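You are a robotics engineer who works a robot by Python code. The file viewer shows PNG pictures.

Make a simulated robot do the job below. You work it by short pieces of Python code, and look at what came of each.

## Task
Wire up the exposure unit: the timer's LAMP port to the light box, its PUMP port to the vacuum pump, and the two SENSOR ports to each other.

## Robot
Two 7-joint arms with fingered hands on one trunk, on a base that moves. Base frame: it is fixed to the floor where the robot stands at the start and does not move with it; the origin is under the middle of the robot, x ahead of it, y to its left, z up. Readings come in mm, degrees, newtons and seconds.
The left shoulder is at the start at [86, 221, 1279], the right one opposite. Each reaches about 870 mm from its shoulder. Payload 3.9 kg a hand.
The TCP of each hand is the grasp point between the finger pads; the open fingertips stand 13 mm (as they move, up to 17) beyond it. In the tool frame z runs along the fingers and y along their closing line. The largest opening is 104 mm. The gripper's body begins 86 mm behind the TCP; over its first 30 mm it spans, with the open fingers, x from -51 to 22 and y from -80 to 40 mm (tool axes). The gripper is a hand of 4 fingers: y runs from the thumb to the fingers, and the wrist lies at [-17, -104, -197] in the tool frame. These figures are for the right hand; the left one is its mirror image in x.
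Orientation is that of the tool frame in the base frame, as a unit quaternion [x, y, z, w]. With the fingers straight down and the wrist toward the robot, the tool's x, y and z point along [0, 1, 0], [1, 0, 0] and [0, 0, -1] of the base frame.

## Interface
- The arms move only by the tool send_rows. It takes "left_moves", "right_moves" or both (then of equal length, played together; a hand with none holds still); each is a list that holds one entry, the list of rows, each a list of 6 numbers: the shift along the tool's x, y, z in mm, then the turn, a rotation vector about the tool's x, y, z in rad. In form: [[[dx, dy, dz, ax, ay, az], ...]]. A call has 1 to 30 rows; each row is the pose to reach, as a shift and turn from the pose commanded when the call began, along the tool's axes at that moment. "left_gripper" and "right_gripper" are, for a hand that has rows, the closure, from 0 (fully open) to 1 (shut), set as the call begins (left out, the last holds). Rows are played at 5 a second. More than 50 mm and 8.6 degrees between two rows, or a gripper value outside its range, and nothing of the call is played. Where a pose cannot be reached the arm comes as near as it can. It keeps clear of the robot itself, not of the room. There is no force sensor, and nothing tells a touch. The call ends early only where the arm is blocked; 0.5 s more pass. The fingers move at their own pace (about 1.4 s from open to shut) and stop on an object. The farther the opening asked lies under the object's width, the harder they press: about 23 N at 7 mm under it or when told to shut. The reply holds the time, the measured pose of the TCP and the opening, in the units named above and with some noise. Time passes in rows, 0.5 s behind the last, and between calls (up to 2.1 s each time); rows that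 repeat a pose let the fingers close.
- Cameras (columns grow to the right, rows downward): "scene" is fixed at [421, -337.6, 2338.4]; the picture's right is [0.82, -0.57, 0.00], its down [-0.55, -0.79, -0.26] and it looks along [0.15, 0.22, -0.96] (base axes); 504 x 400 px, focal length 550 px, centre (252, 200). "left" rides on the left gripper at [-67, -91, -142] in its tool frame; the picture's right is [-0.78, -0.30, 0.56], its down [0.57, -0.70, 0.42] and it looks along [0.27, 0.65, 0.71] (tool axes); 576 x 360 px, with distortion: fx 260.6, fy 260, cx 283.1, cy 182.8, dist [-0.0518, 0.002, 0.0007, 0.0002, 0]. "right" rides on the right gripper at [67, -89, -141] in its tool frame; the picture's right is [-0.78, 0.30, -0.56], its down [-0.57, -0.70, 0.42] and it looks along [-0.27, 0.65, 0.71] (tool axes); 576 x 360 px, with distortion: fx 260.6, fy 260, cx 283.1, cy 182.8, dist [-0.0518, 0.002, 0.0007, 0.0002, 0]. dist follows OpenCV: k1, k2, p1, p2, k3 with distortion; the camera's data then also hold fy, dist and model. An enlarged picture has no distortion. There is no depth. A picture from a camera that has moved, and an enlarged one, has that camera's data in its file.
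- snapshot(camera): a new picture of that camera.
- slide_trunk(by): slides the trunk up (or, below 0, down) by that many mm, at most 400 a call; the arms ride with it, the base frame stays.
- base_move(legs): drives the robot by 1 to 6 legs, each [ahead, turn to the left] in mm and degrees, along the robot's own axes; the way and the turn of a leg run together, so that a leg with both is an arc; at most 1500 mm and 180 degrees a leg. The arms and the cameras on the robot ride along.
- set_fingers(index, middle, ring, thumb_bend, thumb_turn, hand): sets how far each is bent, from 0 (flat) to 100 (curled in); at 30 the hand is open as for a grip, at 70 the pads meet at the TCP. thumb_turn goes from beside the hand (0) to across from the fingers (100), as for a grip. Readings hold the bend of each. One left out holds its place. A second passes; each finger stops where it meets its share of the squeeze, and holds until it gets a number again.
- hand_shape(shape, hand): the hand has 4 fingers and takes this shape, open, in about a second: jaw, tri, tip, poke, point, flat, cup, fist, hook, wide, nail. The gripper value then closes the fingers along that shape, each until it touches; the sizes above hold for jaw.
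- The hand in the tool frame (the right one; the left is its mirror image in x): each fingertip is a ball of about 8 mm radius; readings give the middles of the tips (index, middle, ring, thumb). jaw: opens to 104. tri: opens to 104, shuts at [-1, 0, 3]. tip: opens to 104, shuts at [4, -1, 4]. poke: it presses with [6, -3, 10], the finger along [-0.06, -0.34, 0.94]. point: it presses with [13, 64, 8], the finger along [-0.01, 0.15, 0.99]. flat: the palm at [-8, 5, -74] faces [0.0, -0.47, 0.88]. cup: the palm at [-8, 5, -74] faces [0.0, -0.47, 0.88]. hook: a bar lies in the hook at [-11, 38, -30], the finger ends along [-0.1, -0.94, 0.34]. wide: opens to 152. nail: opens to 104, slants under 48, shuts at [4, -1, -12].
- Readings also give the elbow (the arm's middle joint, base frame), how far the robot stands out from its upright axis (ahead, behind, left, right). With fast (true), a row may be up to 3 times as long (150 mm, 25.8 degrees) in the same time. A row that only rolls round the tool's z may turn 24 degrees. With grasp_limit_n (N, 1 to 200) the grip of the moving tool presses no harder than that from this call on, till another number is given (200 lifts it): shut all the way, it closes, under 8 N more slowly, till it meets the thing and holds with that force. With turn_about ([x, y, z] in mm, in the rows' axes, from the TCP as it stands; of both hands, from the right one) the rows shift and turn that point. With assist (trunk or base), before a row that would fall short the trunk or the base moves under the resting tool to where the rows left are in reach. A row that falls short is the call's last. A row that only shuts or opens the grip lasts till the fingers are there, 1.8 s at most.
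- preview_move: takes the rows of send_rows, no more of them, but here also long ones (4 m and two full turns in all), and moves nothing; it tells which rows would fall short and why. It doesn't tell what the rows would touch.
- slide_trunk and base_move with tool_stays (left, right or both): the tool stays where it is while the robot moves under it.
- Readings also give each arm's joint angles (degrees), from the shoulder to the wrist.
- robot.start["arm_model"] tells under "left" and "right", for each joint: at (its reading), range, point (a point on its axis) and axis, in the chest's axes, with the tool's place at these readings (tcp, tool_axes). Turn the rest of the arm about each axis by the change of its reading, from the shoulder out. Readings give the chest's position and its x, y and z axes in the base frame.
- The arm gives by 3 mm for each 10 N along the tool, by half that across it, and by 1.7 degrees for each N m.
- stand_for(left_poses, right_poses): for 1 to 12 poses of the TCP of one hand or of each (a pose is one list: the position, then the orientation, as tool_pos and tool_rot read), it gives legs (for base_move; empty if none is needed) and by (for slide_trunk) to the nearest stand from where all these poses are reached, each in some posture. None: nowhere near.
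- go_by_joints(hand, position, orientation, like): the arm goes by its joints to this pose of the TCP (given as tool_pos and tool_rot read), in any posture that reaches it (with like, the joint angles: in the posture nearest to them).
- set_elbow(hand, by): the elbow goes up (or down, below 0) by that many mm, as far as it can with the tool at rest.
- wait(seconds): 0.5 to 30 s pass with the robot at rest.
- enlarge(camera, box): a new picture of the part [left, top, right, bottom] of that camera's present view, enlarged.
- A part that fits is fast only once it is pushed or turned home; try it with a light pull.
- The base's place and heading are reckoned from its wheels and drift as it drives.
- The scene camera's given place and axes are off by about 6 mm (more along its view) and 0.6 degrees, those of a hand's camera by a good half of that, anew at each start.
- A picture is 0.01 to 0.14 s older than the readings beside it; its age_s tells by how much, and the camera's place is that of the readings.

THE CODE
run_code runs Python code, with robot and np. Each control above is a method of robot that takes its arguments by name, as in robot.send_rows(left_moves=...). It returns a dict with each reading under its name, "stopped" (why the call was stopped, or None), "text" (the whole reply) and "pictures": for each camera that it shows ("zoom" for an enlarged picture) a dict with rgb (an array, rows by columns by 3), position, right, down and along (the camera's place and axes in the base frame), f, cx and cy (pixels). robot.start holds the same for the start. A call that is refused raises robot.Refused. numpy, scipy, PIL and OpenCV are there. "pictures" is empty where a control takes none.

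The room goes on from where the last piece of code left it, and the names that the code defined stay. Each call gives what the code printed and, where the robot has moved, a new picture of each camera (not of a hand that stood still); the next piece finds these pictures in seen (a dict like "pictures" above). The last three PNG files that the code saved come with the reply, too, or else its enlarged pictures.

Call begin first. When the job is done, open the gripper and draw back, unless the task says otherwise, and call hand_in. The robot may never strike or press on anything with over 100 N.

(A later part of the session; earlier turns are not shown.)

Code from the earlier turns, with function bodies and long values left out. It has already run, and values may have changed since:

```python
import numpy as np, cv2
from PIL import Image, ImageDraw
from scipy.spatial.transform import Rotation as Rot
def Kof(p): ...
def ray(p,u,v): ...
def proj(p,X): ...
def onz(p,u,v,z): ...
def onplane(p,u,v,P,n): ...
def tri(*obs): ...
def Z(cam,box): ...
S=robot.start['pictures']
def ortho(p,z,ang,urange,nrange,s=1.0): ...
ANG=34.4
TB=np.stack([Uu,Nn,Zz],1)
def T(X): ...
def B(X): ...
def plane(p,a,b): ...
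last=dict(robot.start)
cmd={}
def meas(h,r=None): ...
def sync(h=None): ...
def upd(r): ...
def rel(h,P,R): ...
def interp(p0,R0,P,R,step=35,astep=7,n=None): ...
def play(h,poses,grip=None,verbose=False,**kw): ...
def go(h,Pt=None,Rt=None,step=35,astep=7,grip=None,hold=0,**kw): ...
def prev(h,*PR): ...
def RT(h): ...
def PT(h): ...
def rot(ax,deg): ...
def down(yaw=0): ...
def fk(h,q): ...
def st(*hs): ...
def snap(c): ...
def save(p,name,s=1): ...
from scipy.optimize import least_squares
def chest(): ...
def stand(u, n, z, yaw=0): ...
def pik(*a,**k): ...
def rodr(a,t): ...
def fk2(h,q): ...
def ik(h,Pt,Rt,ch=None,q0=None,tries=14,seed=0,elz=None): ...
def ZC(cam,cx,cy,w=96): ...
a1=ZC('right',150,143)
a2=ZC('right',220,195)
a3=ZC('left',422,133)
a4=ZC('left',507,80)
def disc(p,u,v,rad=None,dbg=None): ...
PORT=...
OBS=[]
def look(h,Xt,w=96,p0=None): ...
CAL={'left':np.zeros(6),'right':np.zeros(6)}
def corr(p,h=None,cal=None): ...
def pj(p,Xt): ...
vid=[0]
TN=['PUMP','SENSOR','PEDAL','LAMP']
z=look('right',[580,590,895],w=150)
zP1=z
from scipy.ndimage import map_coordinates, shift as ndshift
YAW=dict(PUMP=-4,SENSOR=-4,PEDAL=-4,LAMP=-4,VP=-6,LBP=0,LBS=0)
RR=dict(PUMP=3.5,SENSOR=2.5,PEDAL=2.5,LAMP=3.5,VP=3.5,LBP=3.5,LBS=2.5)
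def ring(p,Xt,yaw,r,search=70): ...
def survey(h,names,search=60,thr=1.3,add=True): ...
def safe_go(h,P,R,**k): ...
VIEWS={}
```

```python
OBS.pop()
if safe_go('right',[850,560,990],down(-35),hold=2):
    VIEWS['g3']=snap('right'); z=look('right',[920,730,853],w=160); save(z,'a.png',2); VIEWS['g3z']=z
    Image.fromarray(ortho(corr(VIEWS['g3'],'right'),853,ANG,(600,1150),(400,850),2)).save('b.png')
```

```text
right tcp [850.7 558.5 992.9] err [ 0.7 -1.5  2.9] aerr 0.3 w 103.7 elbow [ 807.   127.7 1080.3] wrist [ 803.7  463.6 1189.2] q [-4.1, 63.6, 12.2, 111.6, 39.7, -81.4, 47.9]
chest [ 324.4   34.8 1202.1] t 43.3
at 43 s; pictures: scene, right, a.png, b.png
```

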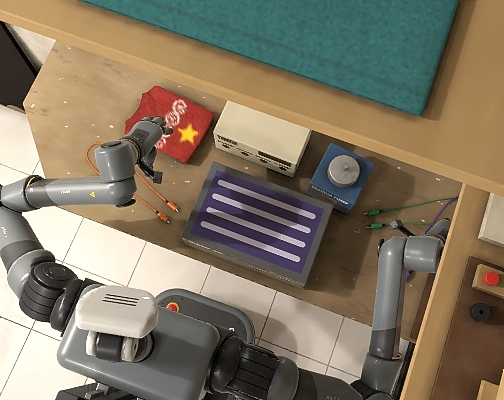

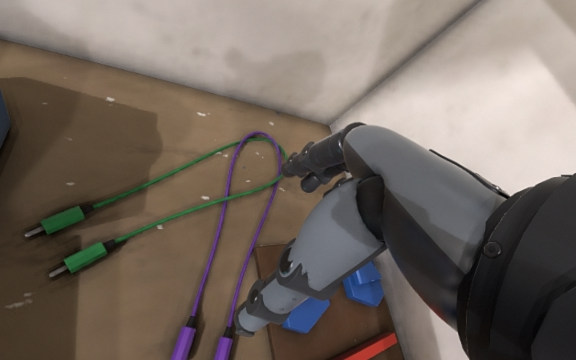

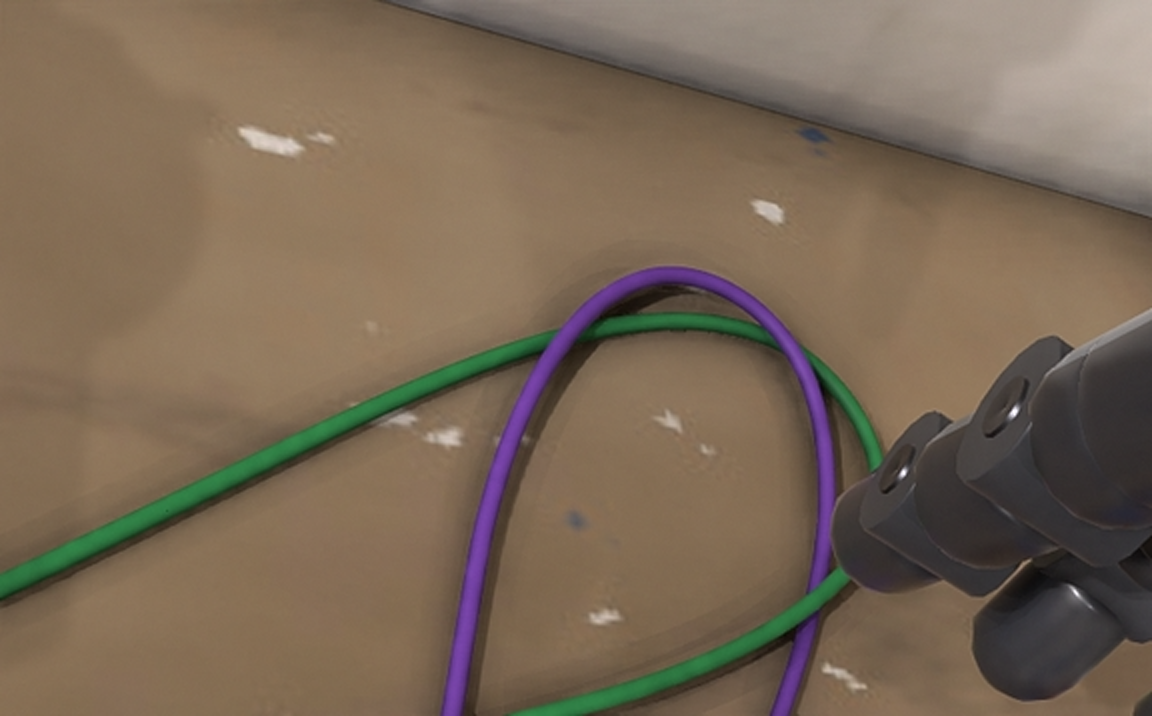

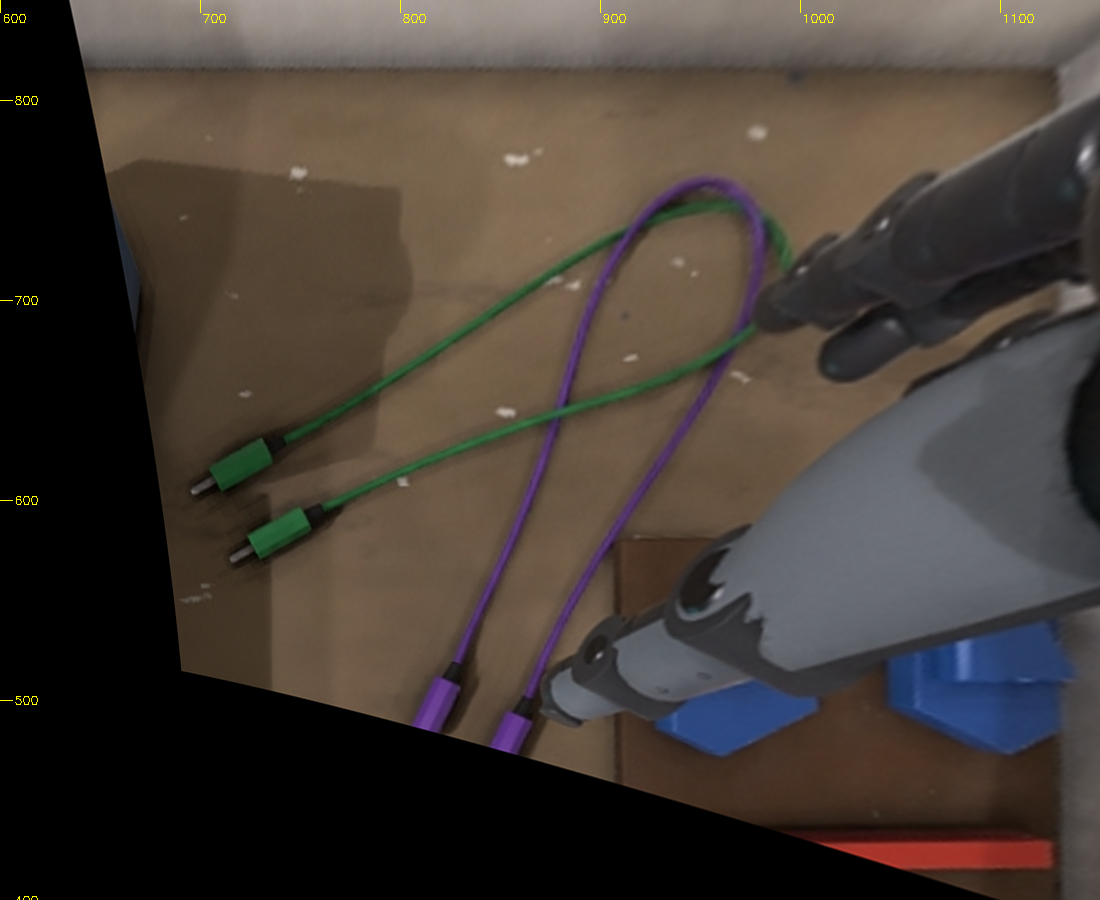

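```python
for P,R in [([180,540,1030],down(-15)),([250,580,1020],down(-50)),([300,610,1020],down(-85)),([260,560,1090],rot('u',-10)@down(-65)),([330,560,1030],rot('n',-15)@down(-10)),([380,520,1030],rot('u',15)@down(15))]:
    if safe_go('left',P,R,hold=2): survey('left',TN)
```

```text
left tcp [ 180.   539.  1030.9] err [-0.  -1.   0.9] aerr 0.3 w 103.9 elbow [-126.5  251.  1091.5] wrist [ 136.9  442.8 1227.1] q [33.9, 58.5, -31.6, 136.4, 46.4, -86.0, 49.6]
chest [ 324.7   35.1 1202.1] t 44.4
left ['PUMP d(11.6,10.0) s9.2 r3.64', 'SENSOR d(6.4,4.0) s7.7 r2.60', 'PEDAL d(3.0,-6.8) s6.5 r2.60', 'LAMP d(4.4,-19.6) s5.3 r3.50']
left tcp [ 252.6  580.3 1022. ] err [2.6 0.3 2. ] aerr 0.4 w 103.9 elbow [ -85.4  304.3 1094.3] wrist [ 158.5  527.2 1217.8] q [45.0, 49.6, -36.4, 119.6, 64.7, -75.0, 13.3]
chest [ 324.5   35.  1202.1] t 46.1
left ['PUMP d(9.4,25.4) s8.9 r3.64', 'SENSOR d(1.0,19.0) s7.7 r2.60', 'PEDAL d(-7.2,9.4) s6.2 r2.60', 'LAMP d(-12.2,-1.0) s4.1 r3.50']
left tcp [ 300.8  610.9 1019.1] err [ 0.8  0.9 -0.9] aerr 0.3 w 103.9 elbow [ -23.7  357.3 1112.1] wrist [ 193.1  619.5 1216.2] q [57.6, 37.7, -38.6, 96.1, 86.6, -79.9, -28.0]
chest [ 324.3   35.1 1202.1] t 47.9
left ['PUMP d(16.4,27.6) s7.6 r3.64', 'SENSOR d(2.8,23.2) s5.6 r2.60', 'PEDAL d(-12.0,16.6) s5.8 r2.60', 'LAMP d(-22.6,7.8) s3.5 r3.50']
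left tcp [ 261.   560.6 1089.9] err [ 1.   0.6 -0.1] aerr 0.1 w 103.9 elbow [ -64.7  338.8 1137.4] wrist [ 158.4  567.3 1289.3] q [56.8, 47.4, -31.5, 109.9, 89.8, -86.8, 1.5]
chest [ 324.6   35.1 1202.1] t 49.6
left ['PUMP d(11.2,22.2) s7.2 r3.64', 'SENSOR d(2.8,20.0) s4.7 r2.50', 'PEDAL d(-6.6,13.2) s4.5 r2.50', 'LAMP d(-12.6,4.4) s3.2 r3.50']
left tcp [ 329.7  560.6 1030.8] err [-0.3  0.6  0.8] aerr 0.5 w 103.9 elbow [ -49.8  323.4 1076.9] wrist [ 245.4  459.3 1210. ] q [47.6, 41.6, -48.0, 126.4, 37.0, -81.9, 71.2]
chest [ 325.1   33.9 1199.9] t 51.9
left ['PUMP d(-22.6,-29.4) s0.1 r3.50', 'SENSOR d(-12.2,38.2) s7.9 r2.60', 'PEDAL d(-9.0,23.4) s7.9 r2.60', 'LAMP d(-1.2,7.2) s7.5 r3.64']
left tcp [ 379.1  520.6 1030. ] err [-0.9  0.6  0. ] aerr 0.4 w 103.9 elbow [  53.   382.3 1101.4] wrist [ 392.4  367.  1192. ] q [63.9, 24.1, -71.3, 121.3, 17.3, -115.2, 103.9]
chest [ 325.7   33.7 1202.6] t 53.5
left ['PUMP d(-13.2,31.2) s8.1 r3.78', 'SENSOR d(-11.4,25.0) s8.1 r2.70', 'PEDAL d(-4.6,14.0) s7.9 r2.70', 'LAMP d(9.4,1.8) s7.6 r3.64']
at 53 s; pictures: scene, left, 183_zoom.png, 184_zoom.png, 185_zoom.png
```

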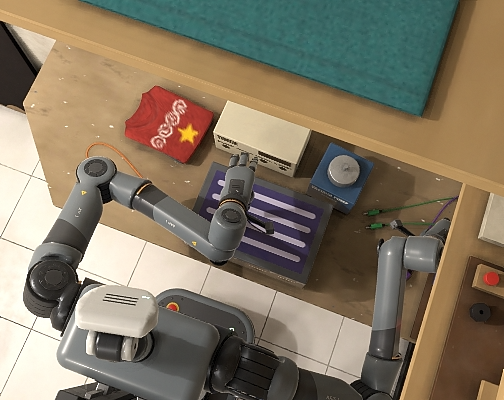

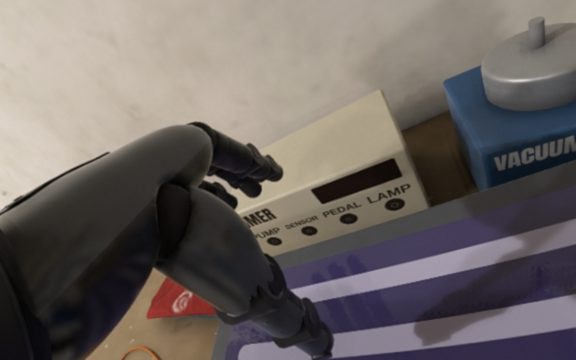

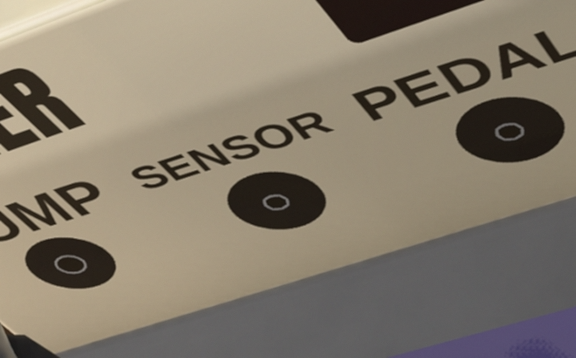

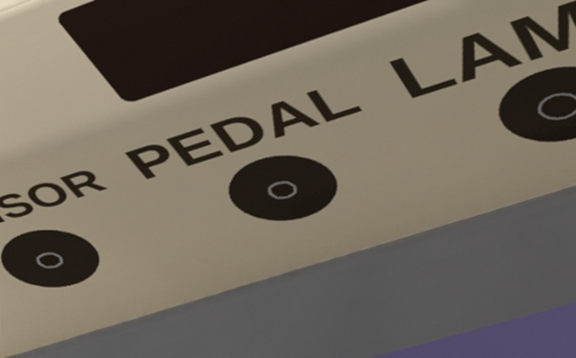

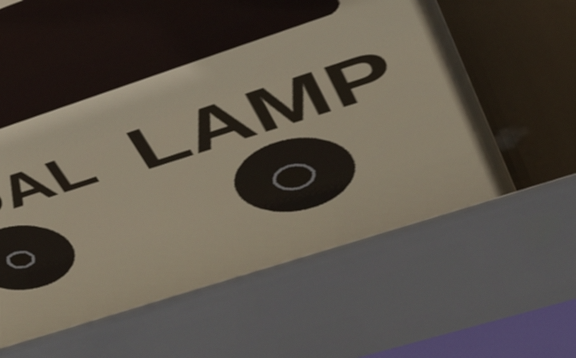

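```python
def BA(obs,sp=0.4,sa=0.08,verbose=True,setcal=True):
    names=sorted({o['nm'] for o in obs}); vids=sorted({o['vid'] for o in obs})
    x0=np.concatenate([CAL['left'],CAL['right']]+[PORT[n] for n in names]+[np.zeros(6)]*len(vids))
    k=12+3*len(names)
    Rc=[];
    for o in obs:
        p=o['p'];M=np.stack([p['right'],p['down'],p['along']],1);U_,_,V_=np.linalg.svd(M);Rc.append(U_@V_)
    Rc=np.array(Rc);pos=np.array([o['p']['position'] for o in obs]);hi=np.array([o['h']=='right' for o in obs]).astype(int)
    ni=np.array([names.index(o['nm']) for o in obs]);vi=np.array([vids.index(o['vid']) for o in obs])
    f_=np.array([o['p']['f'] for o in obs]);cc=np.array([[o['p']['cx'],o['p']['cy']] for o in obs]);uv=np.array([o['uv'] for o in obs])
    def res(x):
        cal=x[:12].reshape(2,6)[hi]+x[k:].reshape(-1,6)[vi]; X=x[12:k].reshape(-1,3)[ni]@TB.T
        c=np.einsum('nji,nj->ni',Rc,X-pos)-cal[:,3:]
        c=Rot.from_rotvec(cal[:,:3]).inv().apply(c)
        return c[:,:2]/c[:,2:]*f_[:,None]+cc-uv
    pw=np.array([1/np.radians(.4)]*3+[1/3.5]*3); vw=np.array([1/np.radians(sa)]*3+[1/sp]*3)
    def f(x):
        P=x[12:k].reshape(-1,3); zs=[P[names.index(n)][2] for n in TN if n in names]
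        return np.concatenate([res(x).ravel()/0.8,(x[:12].reshape(2,6)*pw).ravel(),(x[k:].reshape(-1,6)*vw).ravel(),(np.array(zs)-np.mean(zs))/0.1 if zs else []])
    s=least_squares(f,x0,x_scale='jac'); x=s.x
    cov=np.linalg.inv(s.jac.T@s.jac); sd=np.sqrt(np.diag(cov))
    if verbose:
        print('rms px',np.sqrt((res(x)**2).mean()),'chi2',2*s.cost,'n',len(obs)*2)
        for i,h in enumerate(['left','right']): print(h,np.round(np.degrees(x[6*i:6*i+3]),2).tolist(),x[6*i+3:6*i+6],'sd',np.round(np.degrees(sd[6*i:6*i+3]),2).tolist(),sd[6*i+3:6*i+6])
        for i,n in enumerate(names): print(n,x[12+3*i:15+3*i],sd[12+3*i:15+3*i])
        V=x[k:].reshape(-1,6); print('view rms',np.round(np.degrees(V[:,:3].std(0)),3).tolist(),np.round(V[:,3:].std(0),2).tolist())
    if setcal:
        CAL['left']=x[:6].copy();CAL['right']=x[6:12].copy()
        for i,n in enumerate(names): PORT[n]=x[12+3*i:15+3*i].copy()
    return res(x)
e=BA(OBS)
print(np.abs(e).max())
```

```text
rms px 0.3092358309929189 chi2 60.24131528548384 n 108
left [0.16, 0.16, -0.2] [ 1.3 -1.   8.6] sd [0.13, 0.11, 0.1] [1.  1.1 1. ]
right [-0.03, 0.12, 0.01] [-1.4  1.8 -6.7] sd [0.12, 0.13, 0.1] [1.1 1.  1.1]
LAMP [437.5 629.6 895.7] [0.4 0.4 1.6]
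PEDAL [380.6 631.2 895.7] [0.4 0.4 1.6]
PUMP [267.5 634.4 895.7] [0.4 0.4 1.6]
SENSOR [324.6 632.8 895.7] [0.4 0.4 1.6]
VP [587.5 587.6 899.2] [2.5 2.4 4.1]
view rms [0.067, 0.055, 0.021] [0.19, 0.28, 0.2]
0.8768594694440708
at 53 s; pictures: none, as the robot has not moved
```

```python
for n in TN: YAW[n]=-1.6
if safe_go('left',[190,470,1080],down(-25),hold=2): VL=snap('left'); VL['cam']='left'; save(VL,'a.png',2)
if safe_go('right',[700,470,1080],down(35),hold=2): VR=snap('right'); VR['cam']='right'; save(VR,'b.png',2)
```

```text
left hand would fall short: row 1 (row 1: joint 4, 6 at its end (1 is at the shoulder); short by 36.0 mm and 7.0 degrees; another posture of the arm reaches the last pose; with assist the robot looks for a place from which the rows are in reach)
right tcp [ 700.7  469.5 1080.7] err [ 0.7 -0.5  0.7] aerr 0.3 w 103.7 elbow [ 812.  104. 1082.] wrist [ 775.   391.4 1278. ] q [-10.0, 61.6, 37.3, 130.6, 89.0, -90.4, -8.2]
chest [ 325.8   32.8 1203.1] t 56.0
at 56 s; pictures: scene, right, b.png
```

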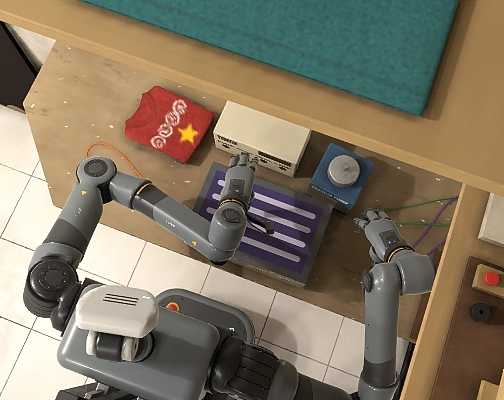

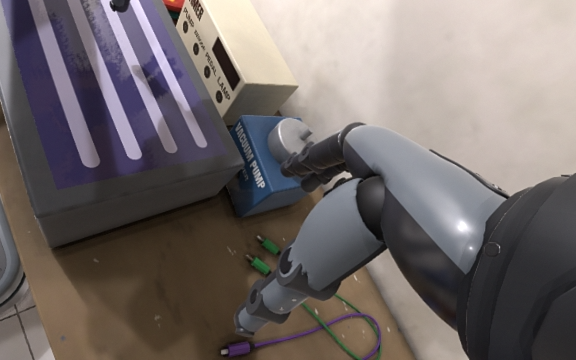

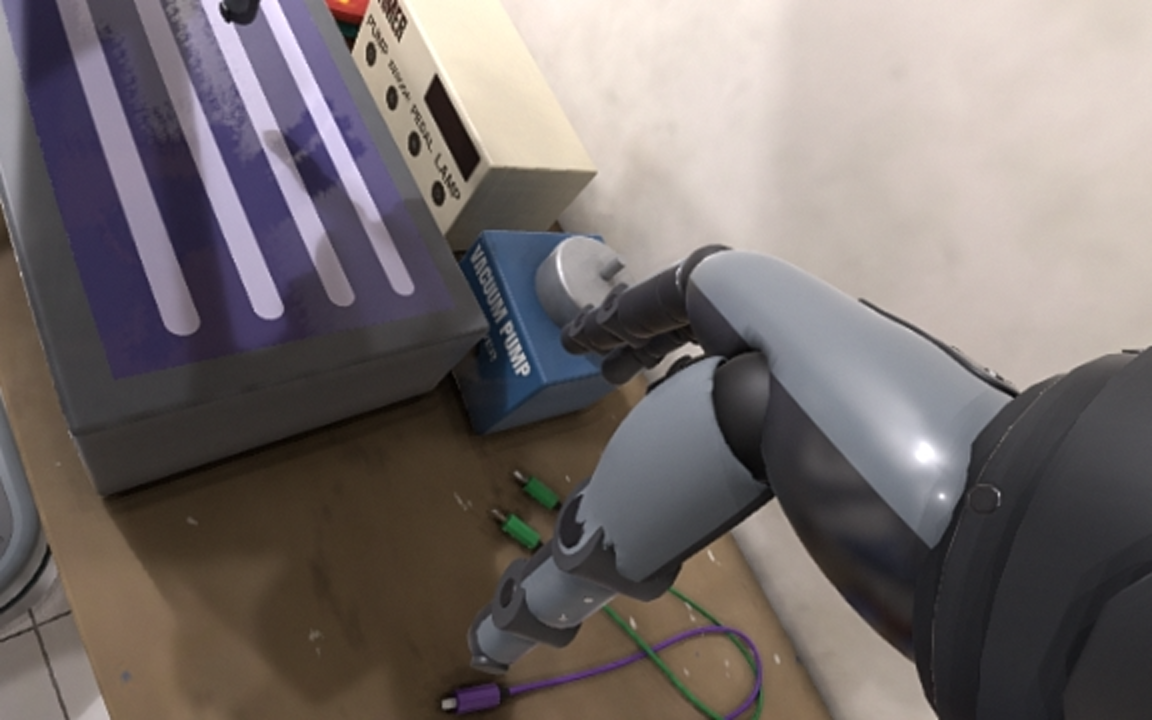

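```python
def triT(*o):
    X,e=tri(*[(corr(p),u,v) for p,u,v in o]); return T(X),e
def onzT(p,u,v,z): return T(onz(corr(p),u,v,z))
for k in VIEWS: VIEWS[k]['cam']='right'
g2=VIEWS['g2'];g3=VIEWS['g3']
VL=snap('left');VL['cam']='left'
print('LB top BR',triT((VR,245,163),(g2,111,62),(zP1,320,95)))
print('LB bot BR',triT((VR,218,193),(g2,103,137),(zP1,164,274)))
print('pump bot FR',triT((VR,240,217),(g2,156,146)))
print('pump top FR',triT((VR,274,192),(g2,181,79),(zP1,412,281)))
print('spot',triT((VR,230,249),(g2,178,190),(g3,14,303)))
print('g1 tip',triT((VR,257.5,236),(g2,195,154),(g3,25,235)))
print('g2 tip',triT((VR,246,255.5),(g2,200,183),(g3,49,276)))
print('timer top FR',triT((VR,245,84),(VL,407,150)))
print('timer top BR',triT((VR,298,86),(VL,381,90)))
print('pump top FL',triT((VR,241,115.5),(VL,470,140)))
save(VL,'a.png',2)
```

```text
LB top BR (array([598.8, 562.5, 957.9]), array([1. , 1.5, 0.6]))
LB bot BR (array([601.3, 561.2, 857.7]), array([3.4, 1.1, 2.4]))
pump bot FR (array([643.7, 612.5, 809.5]), array([0.1, 0.1]))
pump top FR (array([648.2, 583.7, 959.2]), array([1.8, 1.7, 0.7]))
spot (array([689.8, 548.3, 845.1]), array([0.7, 1.9, 1.4]))
g1 tip (array([690.4, 602.6, 847.9]), array([0.3, 0.5, 0.4]))
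g2 tip (array([710.1, 566.8, 848.3]), array([0.3, 0.5, 0.4]))
timer top FR (array([470.4, 630.2, 965.9]), array([0.3, 0.3]))
timer top BR (array([473.4, 757.3, 967.9]), array([0.9, 0.9]))
pump top FL (array([519.1, 608. , 958.6]), array([8., 8.]))
at 56 s; pictures: a.png
```

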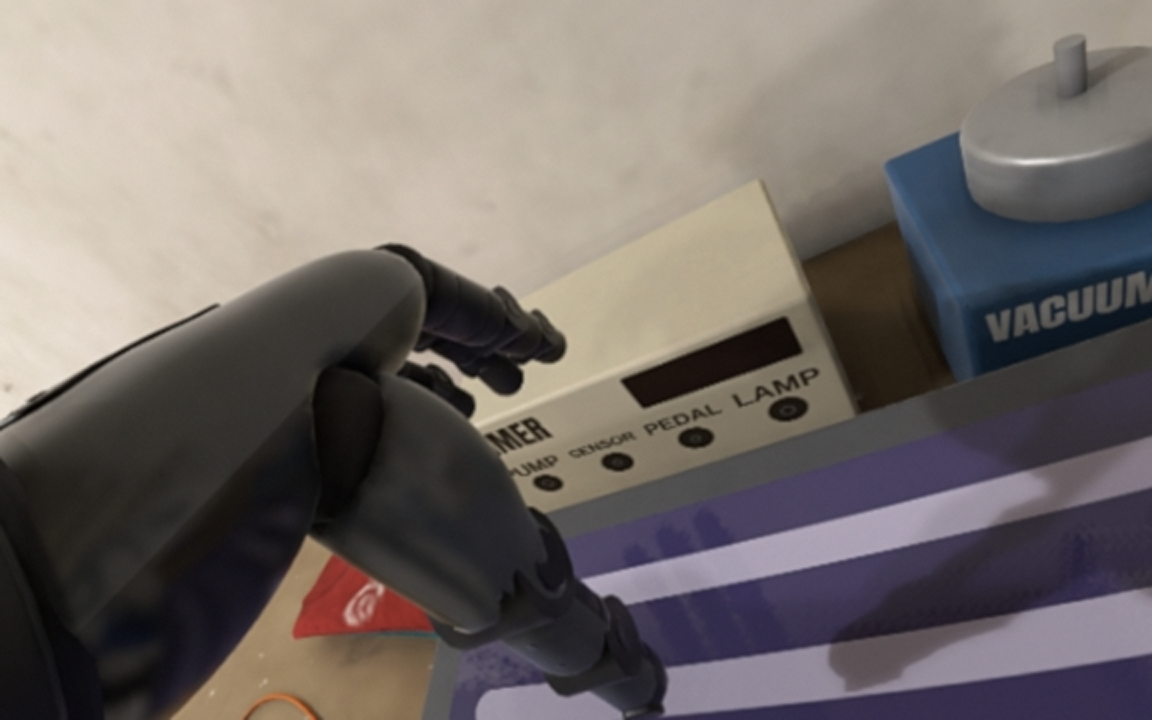

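```python
safe_go('left',[250,560,1030],down(-50))
safe_go('right',[600,520,1060],down(60))
def tips(h): print(last[h+'_shape'],last[h+'_gripper_width'],last[h+'_bend'],last[h+'_fingertips'])
def grip(h,g,n=3,**kw): return play(h,[cmd[h]]*n,grip=g,**kw)
ims=[]
for sh in ['tri','tip']:
    upd(robot.hand_shape(shape=sh,hand='right')); tips('right')
    for g in (0.5,0.7,0.85):
        grip('right',g); tips('right')
    ims.append(np.hstack([snap('right')['rgb'],look('left',PT('right')+[0,0,60],w=220)['rgb']]))
save(np.vstack(ims),'a.png')
```

```text
left tcp [ 249.6  560.  1031.5] err [-0.4 -0.   1.5] aerr 0.1 w 103.9 elbow [-119.8  296.2 1169.4] wrist [ 160.   503.9 1228.5] q [56.1, 64.2, -49.7, 125.6, 72.7, -63.0, 20.8]
chest [ 325.5   33.1 1203.5] t 58.5
right tcp [ 600.8  518.3 1059.1] err [ 0.8 -1.7 -0.9] aerr 0.3 w 103.7 elbow [ 808.8  181.9 1104.2] wrist [ 700.4  478.7 1257.7] q [10.7, 66.7, 10.9, 124.3, 95.8, -85.7, -20.4]
chest [ 325.8   32.3 1203.5] t 60.0
tri 103.8 [30.0, 30.0, 93.0, 30.0, 98.0] [[11.2, 59.8, 3.3], [-11.3, 60.7, 3.8], [-29.7, -6.6, -50.4], [0.2, -59.2, 1.6]]
tri 51.8 [50.0, 50.0, 95.0, 50.0, 100.0] [[9.9, 33.6, 3.8], [-10.9, 33.2, 3.3], [-30.7, -6.9, -54.0], [0.3, -35.1, 2.7]]
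tri 31.3 [58.0, 57.0, 95.0, 58.0, 100.0] [[8.9, 23.4, 4.2], [-10.4, 24.0, 4.2], [-30.7, -6.9, -54.0], [-0.1, -24.1, 2.6]]
tri 14.3 [64.0, 64.0, 95.0, 64.0, 100.0] [[8.5, 16.6, 3.9], [-10.6, 15.7, 4.0], [-30.7, -6.9, -54.0], [-0.2, -15.4, 3.5]]
Traceback (most recent call last):
  File "code32", line 11, in <module>
    ims.append(np.hstack([snap('right')['rgb'],look('left',PT('right')+[0,0,60],w=220)['rgb']]))
                                               ~~~~~~~~~~~~~~~~~~~~~~~~~~~~~~~~~~~~~~~^^^^^^^
TypeError: 'NoneType' object is not subscriptable
at 66 s; pictures: scene, right, left
```

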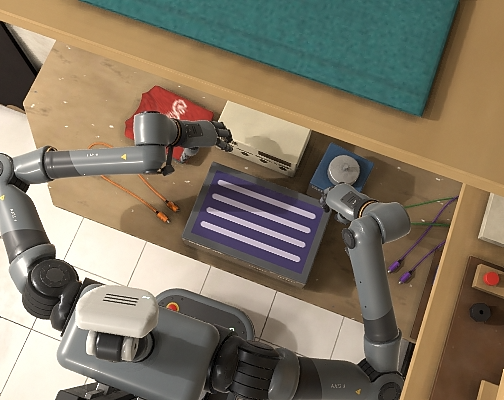

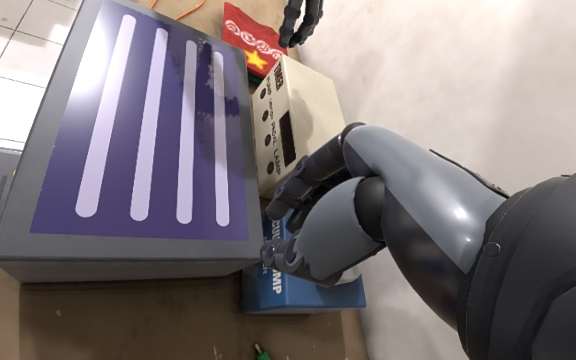

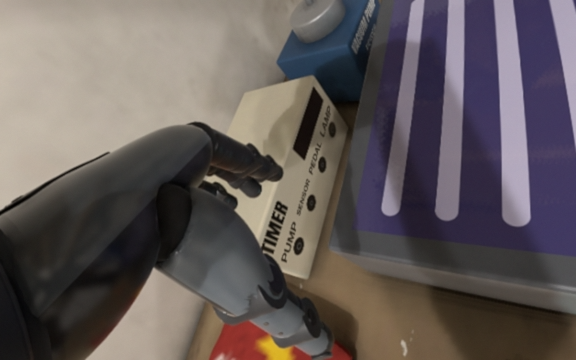

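```python
RL=down(-65)@rot([1,0,0],-30)
print(np.round(RL,2))
safe_go('left',[250,520,1060],RL)
safe_go('right',[470,500,1000],down(85))
p=snap('left');p['cam']='left'; print(pj(p,PT('right')))
z=look('left',PT('right')+[0,0,60],w=220); save(z,'a.png',2)
```

```text
[[-0.4  0.8  0.5]
 [ 0.9  0.4  0.2]
 [ 0.   0.5 -0.9]]
left tcp [ 248.8  519.6 1059.7] err [-1.2 -0.4 -0.3] aerr 0.4 w 103.9 elbow [-174.8  200.9 1180.4] wrist [  70.7  453.1 1178.4] q [31.9, 80.4, -32.0, 136.2, 97.9, -26.8, -14.7]
chest [ 325.3   32.7 1203.3] t 67.3
right tcp [ 472.6  499.8 1001.2] err [ 2.6 -0.2  1.2] aerr 0.3 w 15.1 elbow [ 775.8  240.6 1076.8] wrist [ 578.   505.5 1197.9] q [24.1, 58.4, -13.7, 126.9, 92.7, -83.7, -29.7]
chest [ 325.6   32.7 1203.3] t 68.8
[380.6 136.3]
at 69 s; pictures: scene, right, left, a.png
```

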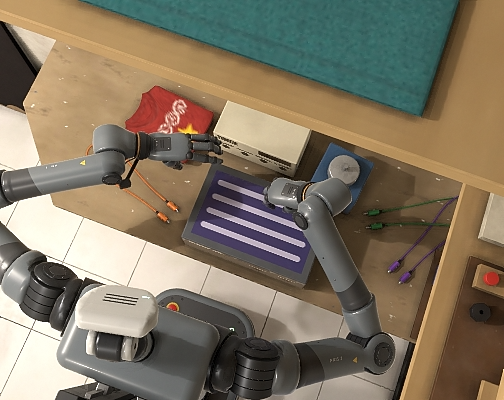

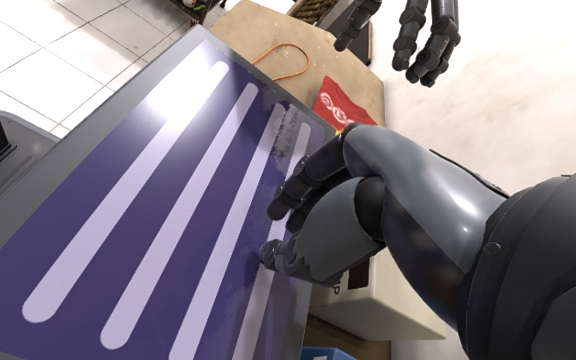

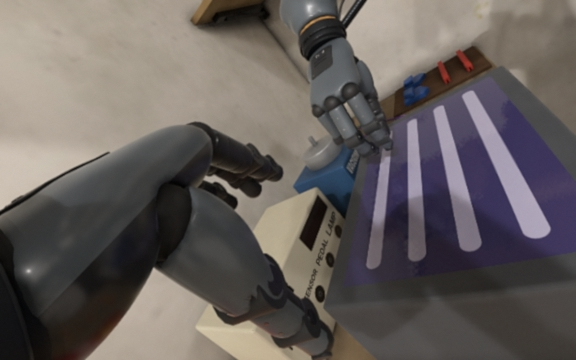

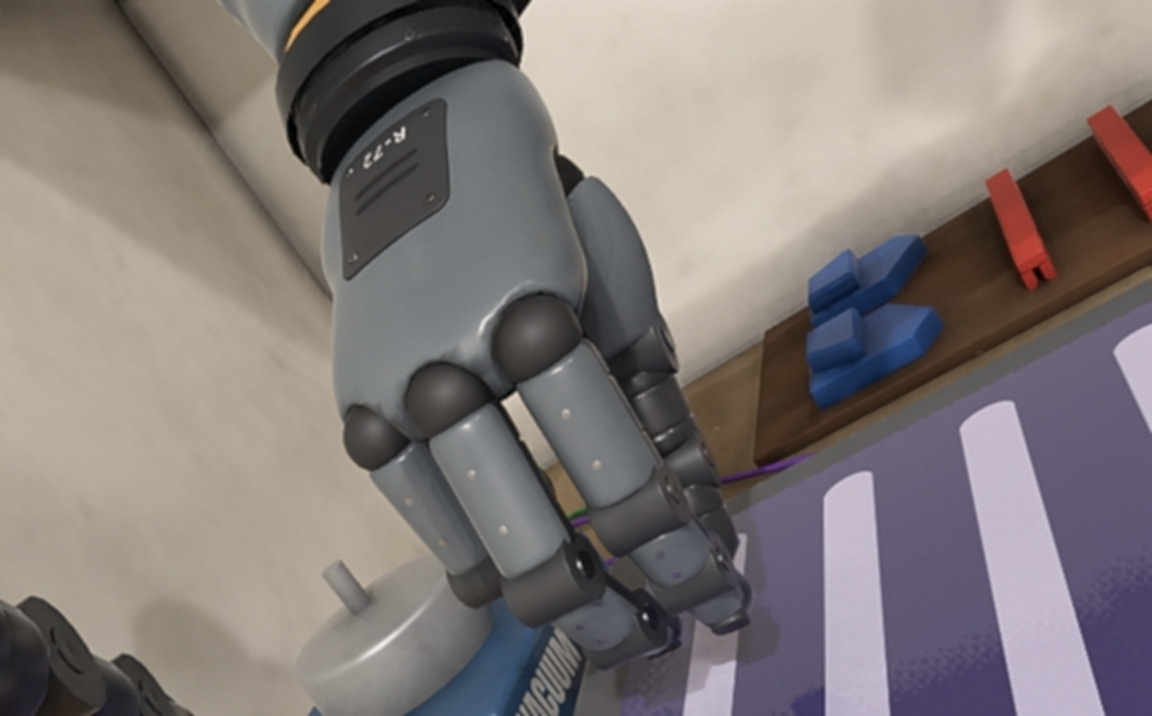

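```python
def planeview(p,O,ex,ey,xr,yr,s=5,grid=10):
    # rectified view on the plane O + x*ex + y*ey (table frame); y grows downward
    xs=np.arange(xr[0],xr[1],1/s); ys=np.arange(yr[0],yr[1],1/s); X,Y=np.meshgrid(xs,ys)
    P=np.array(O,float)+X[...,None]*np.array(ex)+Y[...,None]*np.array(ey)
    uv=proj(corr(p),P.reshape(-1,3)@TB.T).reshape(X.shape+(2,)).astype(np.float32)
    im=np.ascontiguousarray(cv2.remap(p['rgb'],uv[...,0],uv[...,1],cv2.INTER_CUBIC))
    ov=im.copy()
    for x in range(int(np.ceil(xr[0]/grid))*grid,int(xr[1]),grid):
        a=int(round((x-xr[0])*s)); cv2.line(ov,(a,0),(a,im.shape[0]),(0,255,255),1); cv2.putText(im,str(x),(a+2,12),0,0.35,(255,255,0),1)
    for y in range(int(np.ceil(yr[0]/grid))*grid,int(yr[1]),grid):
        a=int(round((y-yr[0])*s)); cv2.line(ov,(0,a),(im.shape[1],a),(0,255,255),1); cv2.putText(im,str(abs(y) if yr[1]<-100 else y),(2,a-2),0,0.35,(255,255,0),1)
    m=(ov==np.array([0,255,255])).all(2); im[m]=(0.75*im[m]+0.25*np.array([0,255,255])).astype(np.uint8)
    return im
def top(p,z,ur,nr,s=3,grid=20): return planeview(p,[0,0,z],[1,0,0],[0,-1,0],ur,(-nr[1],-nr[0]),s,grid)
pr,Rr_=meas('right'); Rt=TB.T@Rr_
i1=planeview(z,T(pr)+Rt[:,1]*30,Rt[:,0],Rt[:,2],(-70,50),(-110,30))
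safe_go('right',[470,520,1010],down(0))
z=look('left',PT('right')+[0,0,60],w=220)
pr,Rr_=meas('right'); Rt=TB.T@Rr_
i2=planeview(z,T(pr)+Rt[:,0]*8,Rt[:,1],Rt[:,2],(-80,70),(-110,30))
save(np.hstack([i1,i2]),'a.png')
```

```text
right tcp [ 469.2  521.9 1009.9] err [-0.8  1.9 -0.1] aerr 0.1 w 15.1 elbow [ 759.   254.7 1056.6] wrist [ 486.5  413.7 1207.8] q [26.0, 54.7, -31.6, 141.5, 32.5, -97.5, 63.8]
chest [ 325.3   33.  1203.3] t 71.9
at 72 s; pictures: scene, right, a.png
```

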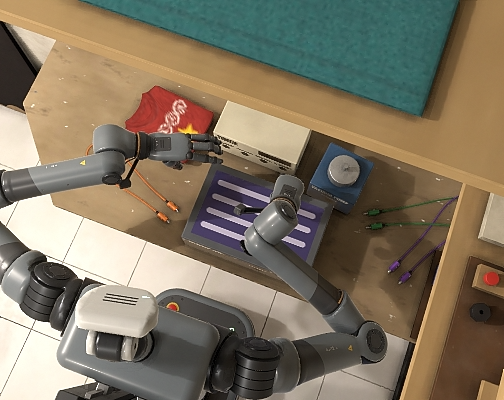

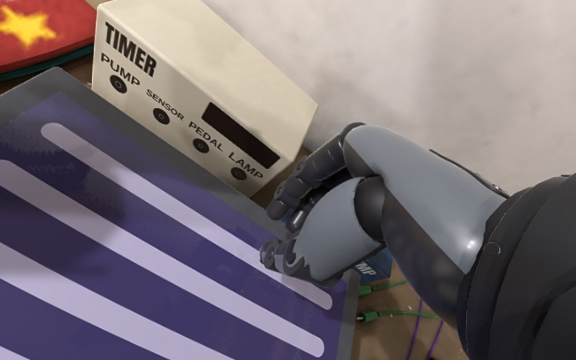

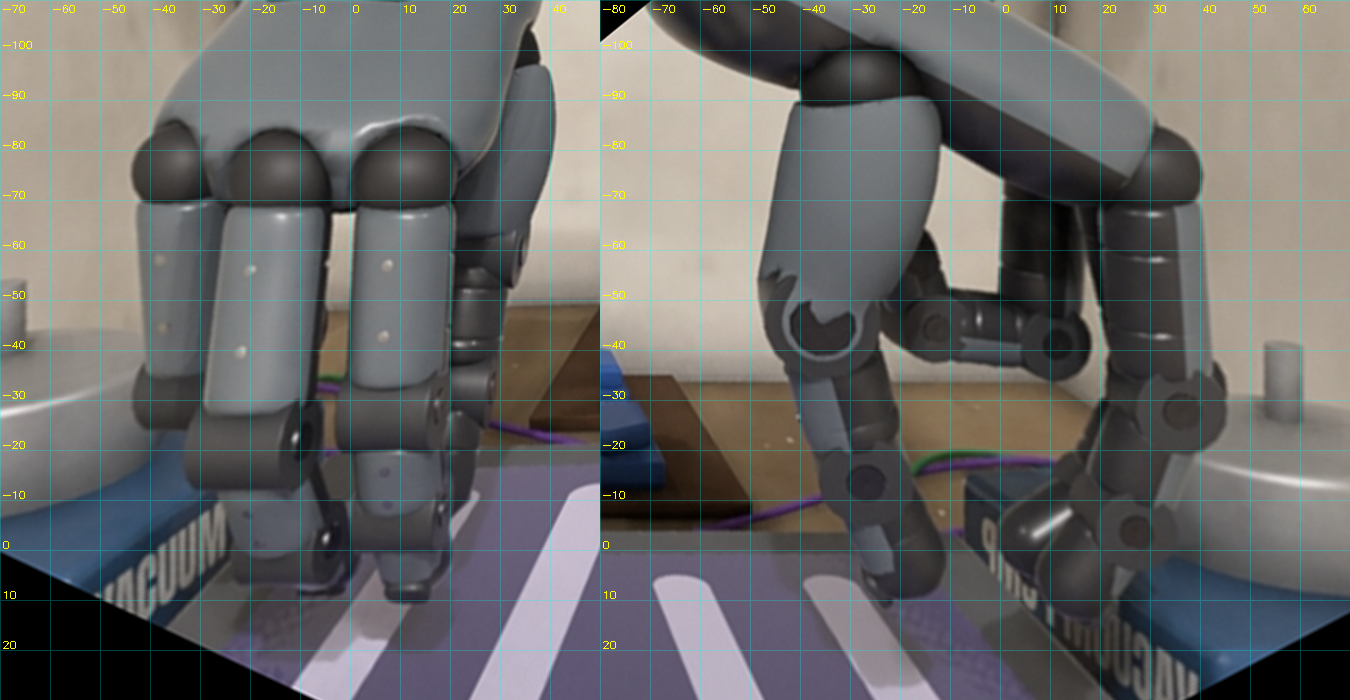

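```python
sc0=dict(S['scene']);
zs=ZC('scene',340,175,110)
i1=top(VR,957,(440,700),(540,780),2.5); i2=top(g2,957,(440,700),(540,780),2.5); i3=top(zs,957,(440,700),(540,780),2.5); i4=top(VL,957,(440,700),(540,780),2.5)
save(np.vstack([np.hstack([i1,i2]),np.hstack([i3,i4])]),'a.png')
```

```text
at 72 s; pictures: a.png
```

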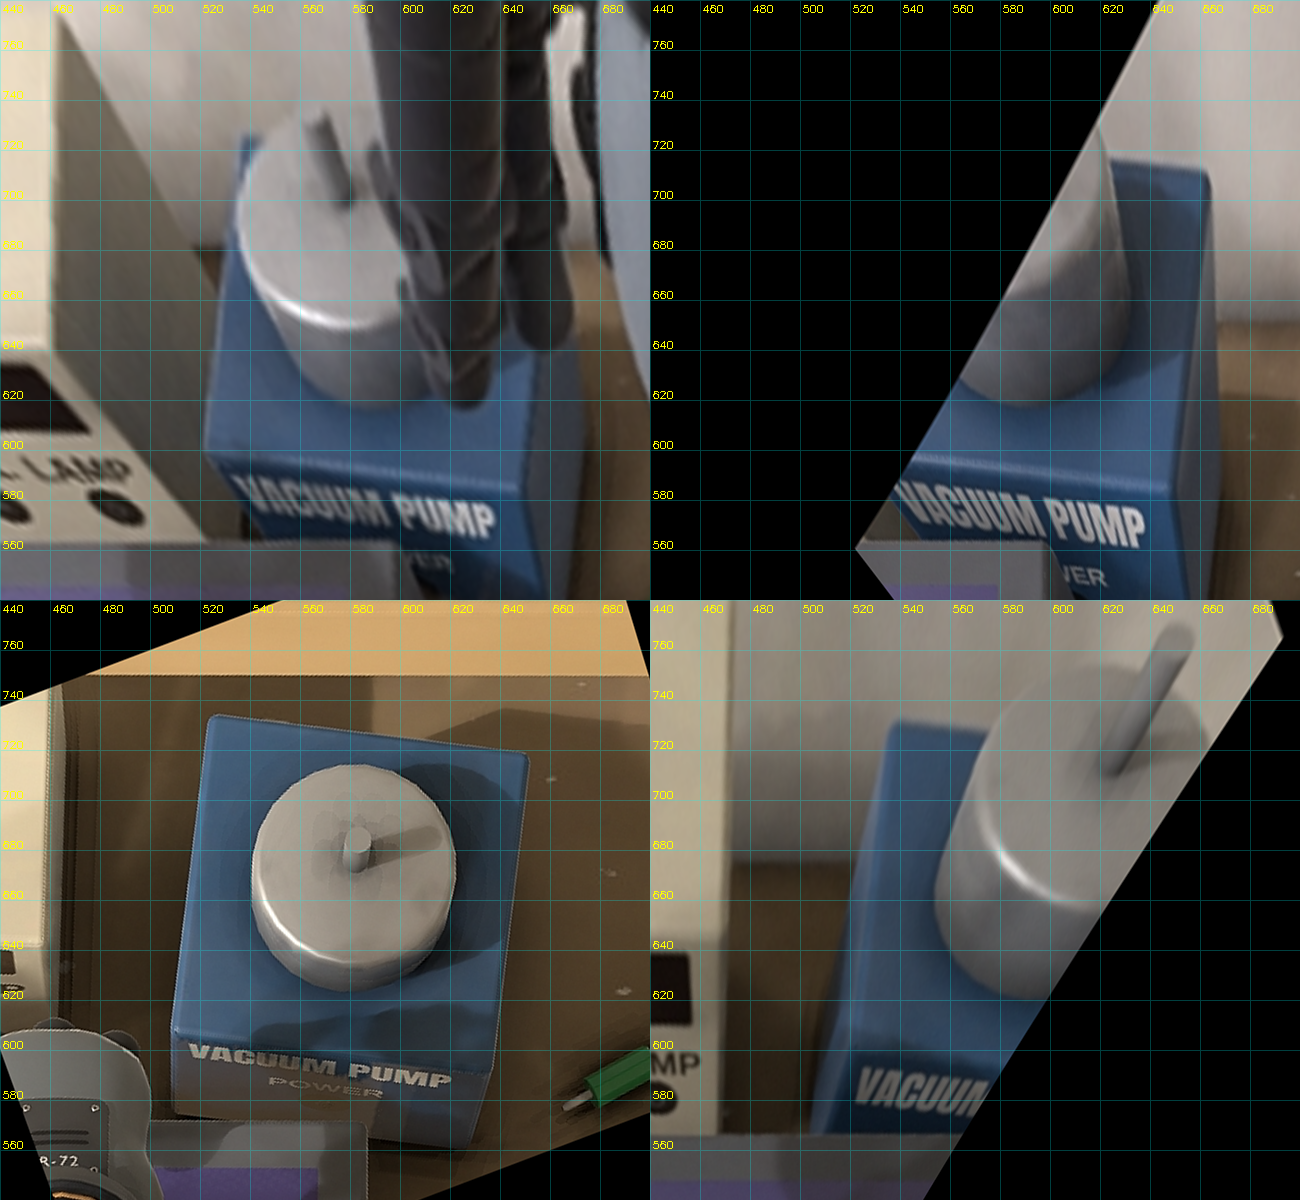

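```python
print('nozzle top',triT((VR,310,131.5),(VL,535,20)),'base',triT((VR,302,139.5),(VL,536,45)))
START=dict(pump=np.array([592.5,655]),pump_yaw=-7,timer_LAMP=PORT['LAMP'].copy(),timer_PUMP=PORT['PUMP'].copy(),VP=PORT['VP'].copy())
safe_go('right',[520,560,1060],down(0))
upd(robot.hand_shape(shape='tri',hand='right')); tips('right')
safe_go('right',[592,655,1050],down(0),hold=1)
z=look('left',[592,655,1000],w=130); save(z,'a.png',1.5)
```

```text
nozzle top (array([ 593.9,  656.6, 1012.8]), array([2.7, 2.7])) base (array([594.4, 658.6, 990.9]), array([2.2, 2.2]))
right tcp [ 519.7  558.6 1060.2] err [-0.3 -1.4  0.2] aerr 0.2 w 15.1 elbow [ 767.8  257.9 1082.4] wrist [ 537.4  452.6 1257.4] q [28.3, 57.7, -19.0, 135.4, 44.4, -97.1, 54.9]
chest [ 325.5   33.1 1203.3] t 72.9
tri 85.3 [38.0, 38.0, 95.0, 38.0, 99.0] [[11.0, 49.2, 6.2], [-11.4, 49.0, 4.0], [-30.7, -6.9, -54.0], [0.3, -50.2, 3.2]]
right tcp [ 591.2  655.1 1050.1] err [-0.8  0.1  0.1] aerr 0.4 w 102.5 elbow [ 763.1  274.  1094.6] wrist [ 609.8  549.6 1246.8] q [33.4, 57.5, -18.7, 113.3, 46.9, -85.9, 40.1]
chest [ 326.1   33.4 1202.5] t 75.5
at 75 s; pictures: scene, right, a.png
```

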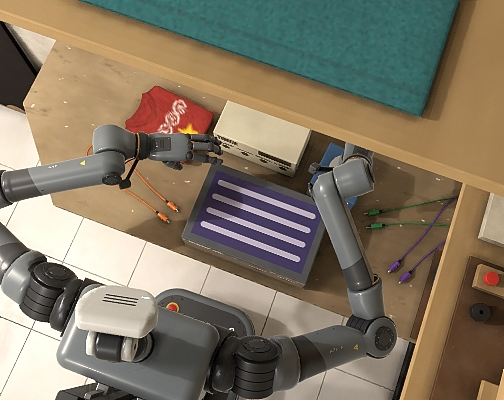

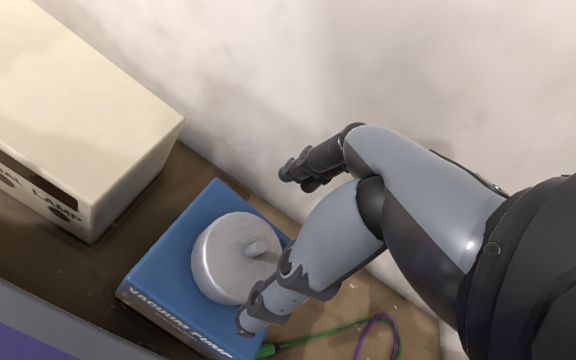

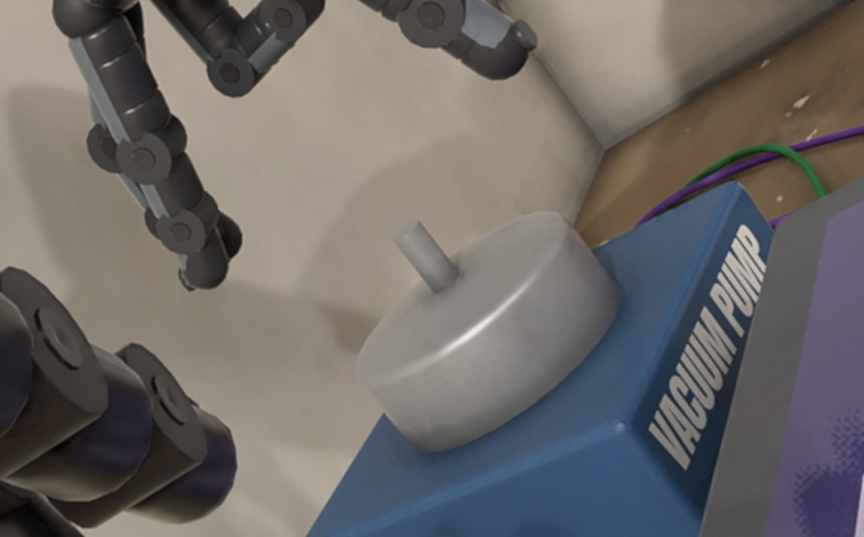

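```python
go('right',[593,653,1000],down(0),step=15); 
go('right',[593,653,979],down(0),step=6); st('right'); tips('right')
z=look('left',[592,655,990],w=130); save(z,'a.png',1.5)
```

```text
right tcp [592.5 652.9 979.9] err [-0.5 -0.1  0.9] aerr 0.3 w 102.5 elbow [ 765.7  252.8 1068.3] wrist [ 608.4  547.1 1175.8] q [26.1, 55.5, -22.0, 112.6, 40.2, -78.2, 40.7]
chest [ 324.1   33.1 1203.5] t 77.7
tri 102.5 [33.0, 30.0, 95.0, 30.0, 98.0] [[12.6, 53.9, 3.8], [-11.0, 59.7, 3.7], [-30.7, -6.9, -54.0], [0.0, -60.1, 1.0]]
at 78 s; pictures: scene, right, a.png
```

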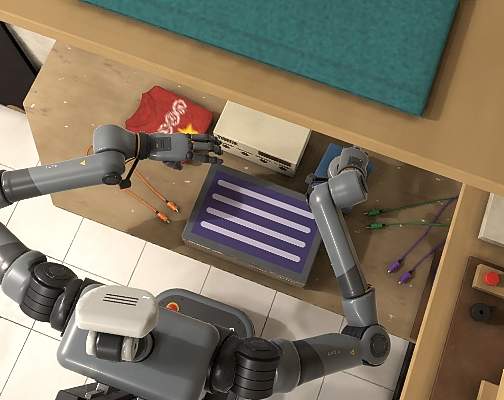

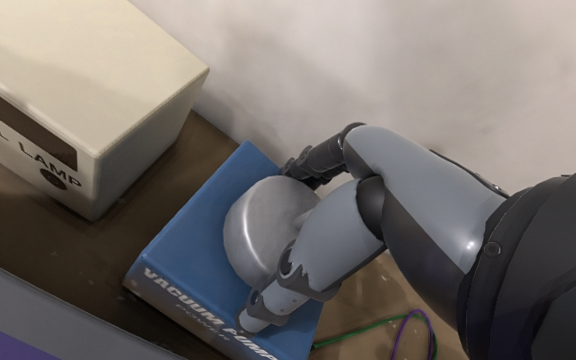

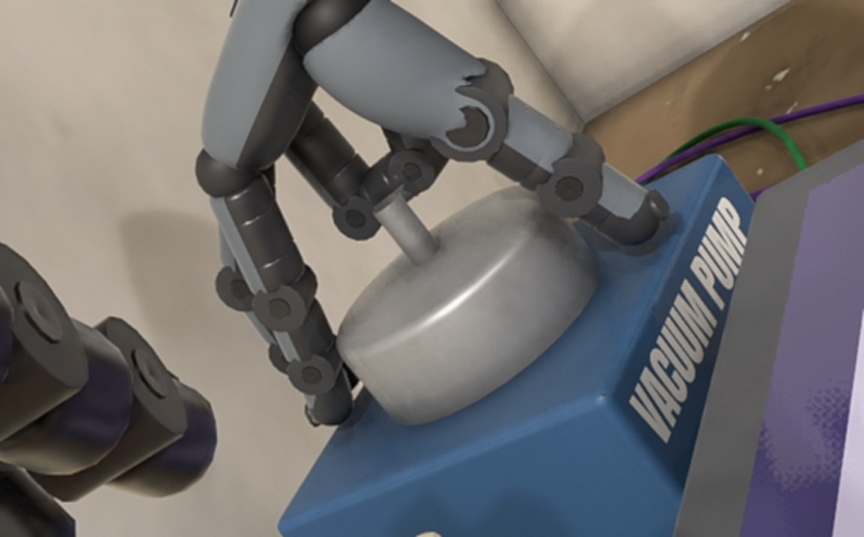

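```python
zs0=ZC('left',*pj(VLc:=dict(snap('left'),cam='left'),[592,620,960]),130)
grip('right',0.45,n=6); st('right'); tips('right')
z1=ZC('left',*pj(VLc,[592,620,960]),130)
go('right',PT('right')+[3,5,3],step=2,hold=2); st('right'); tips('right')
z2_=ZC('left',*pj(VLc,[592,620,960]),130)
save(np.vstack([np.hstack([zs0['rgb'],z1['rgb']]),np.hstack([z2_['rgb'],cv2.absdiff(zs0['rgb'],z2_['rgb'])])]),'a.png')
```

```text
right tcp [592.3 652.  980.3] err [-0.7 -1.   1.3] aerr 0.3 w 84.3 elbow [ 765.7  252.8 1068.3] wrist [ 607.6  546.4 1176.9] q [26.2, 55.5, -22.0, 112.7, 40.3, -78.3, 40.6]
chest [ 323.9   32.6 1203.5] t 79.9
tri 84.3 [41.0, 42.0, 100.0, 35.0, 99.0] [[10.5, 44.0, 5.2], [-11.2, 43.5, 4.1], [-30.4, -5.7, -64.1], [-0.4, -44.6, 5.1]]
right tcp [591.9 654.7 981.8] err [-4.1 -3.3 -0.2] aerr 0.4 w 83.7 elbow [ 764.8  256.5 1065.9] wrist [ 609.8  550.6 1177.8] q [26.6, 55.4, -21.9, 111.9, 40.8, -78.1, 40.1]
chest [ 323.6   33.4 1203.3] t 81.2
tri 83.7 [42.0, 43.0, 100.0, 35.0, 99.0] [[10.7, 41.8, 5.5], [-10.5, 41.6, 4.0], [-30.2, -4.5, -65.0], [0.0, -47.1, 4.6]]
at 81 s; pictures: scene, right, a.png
```

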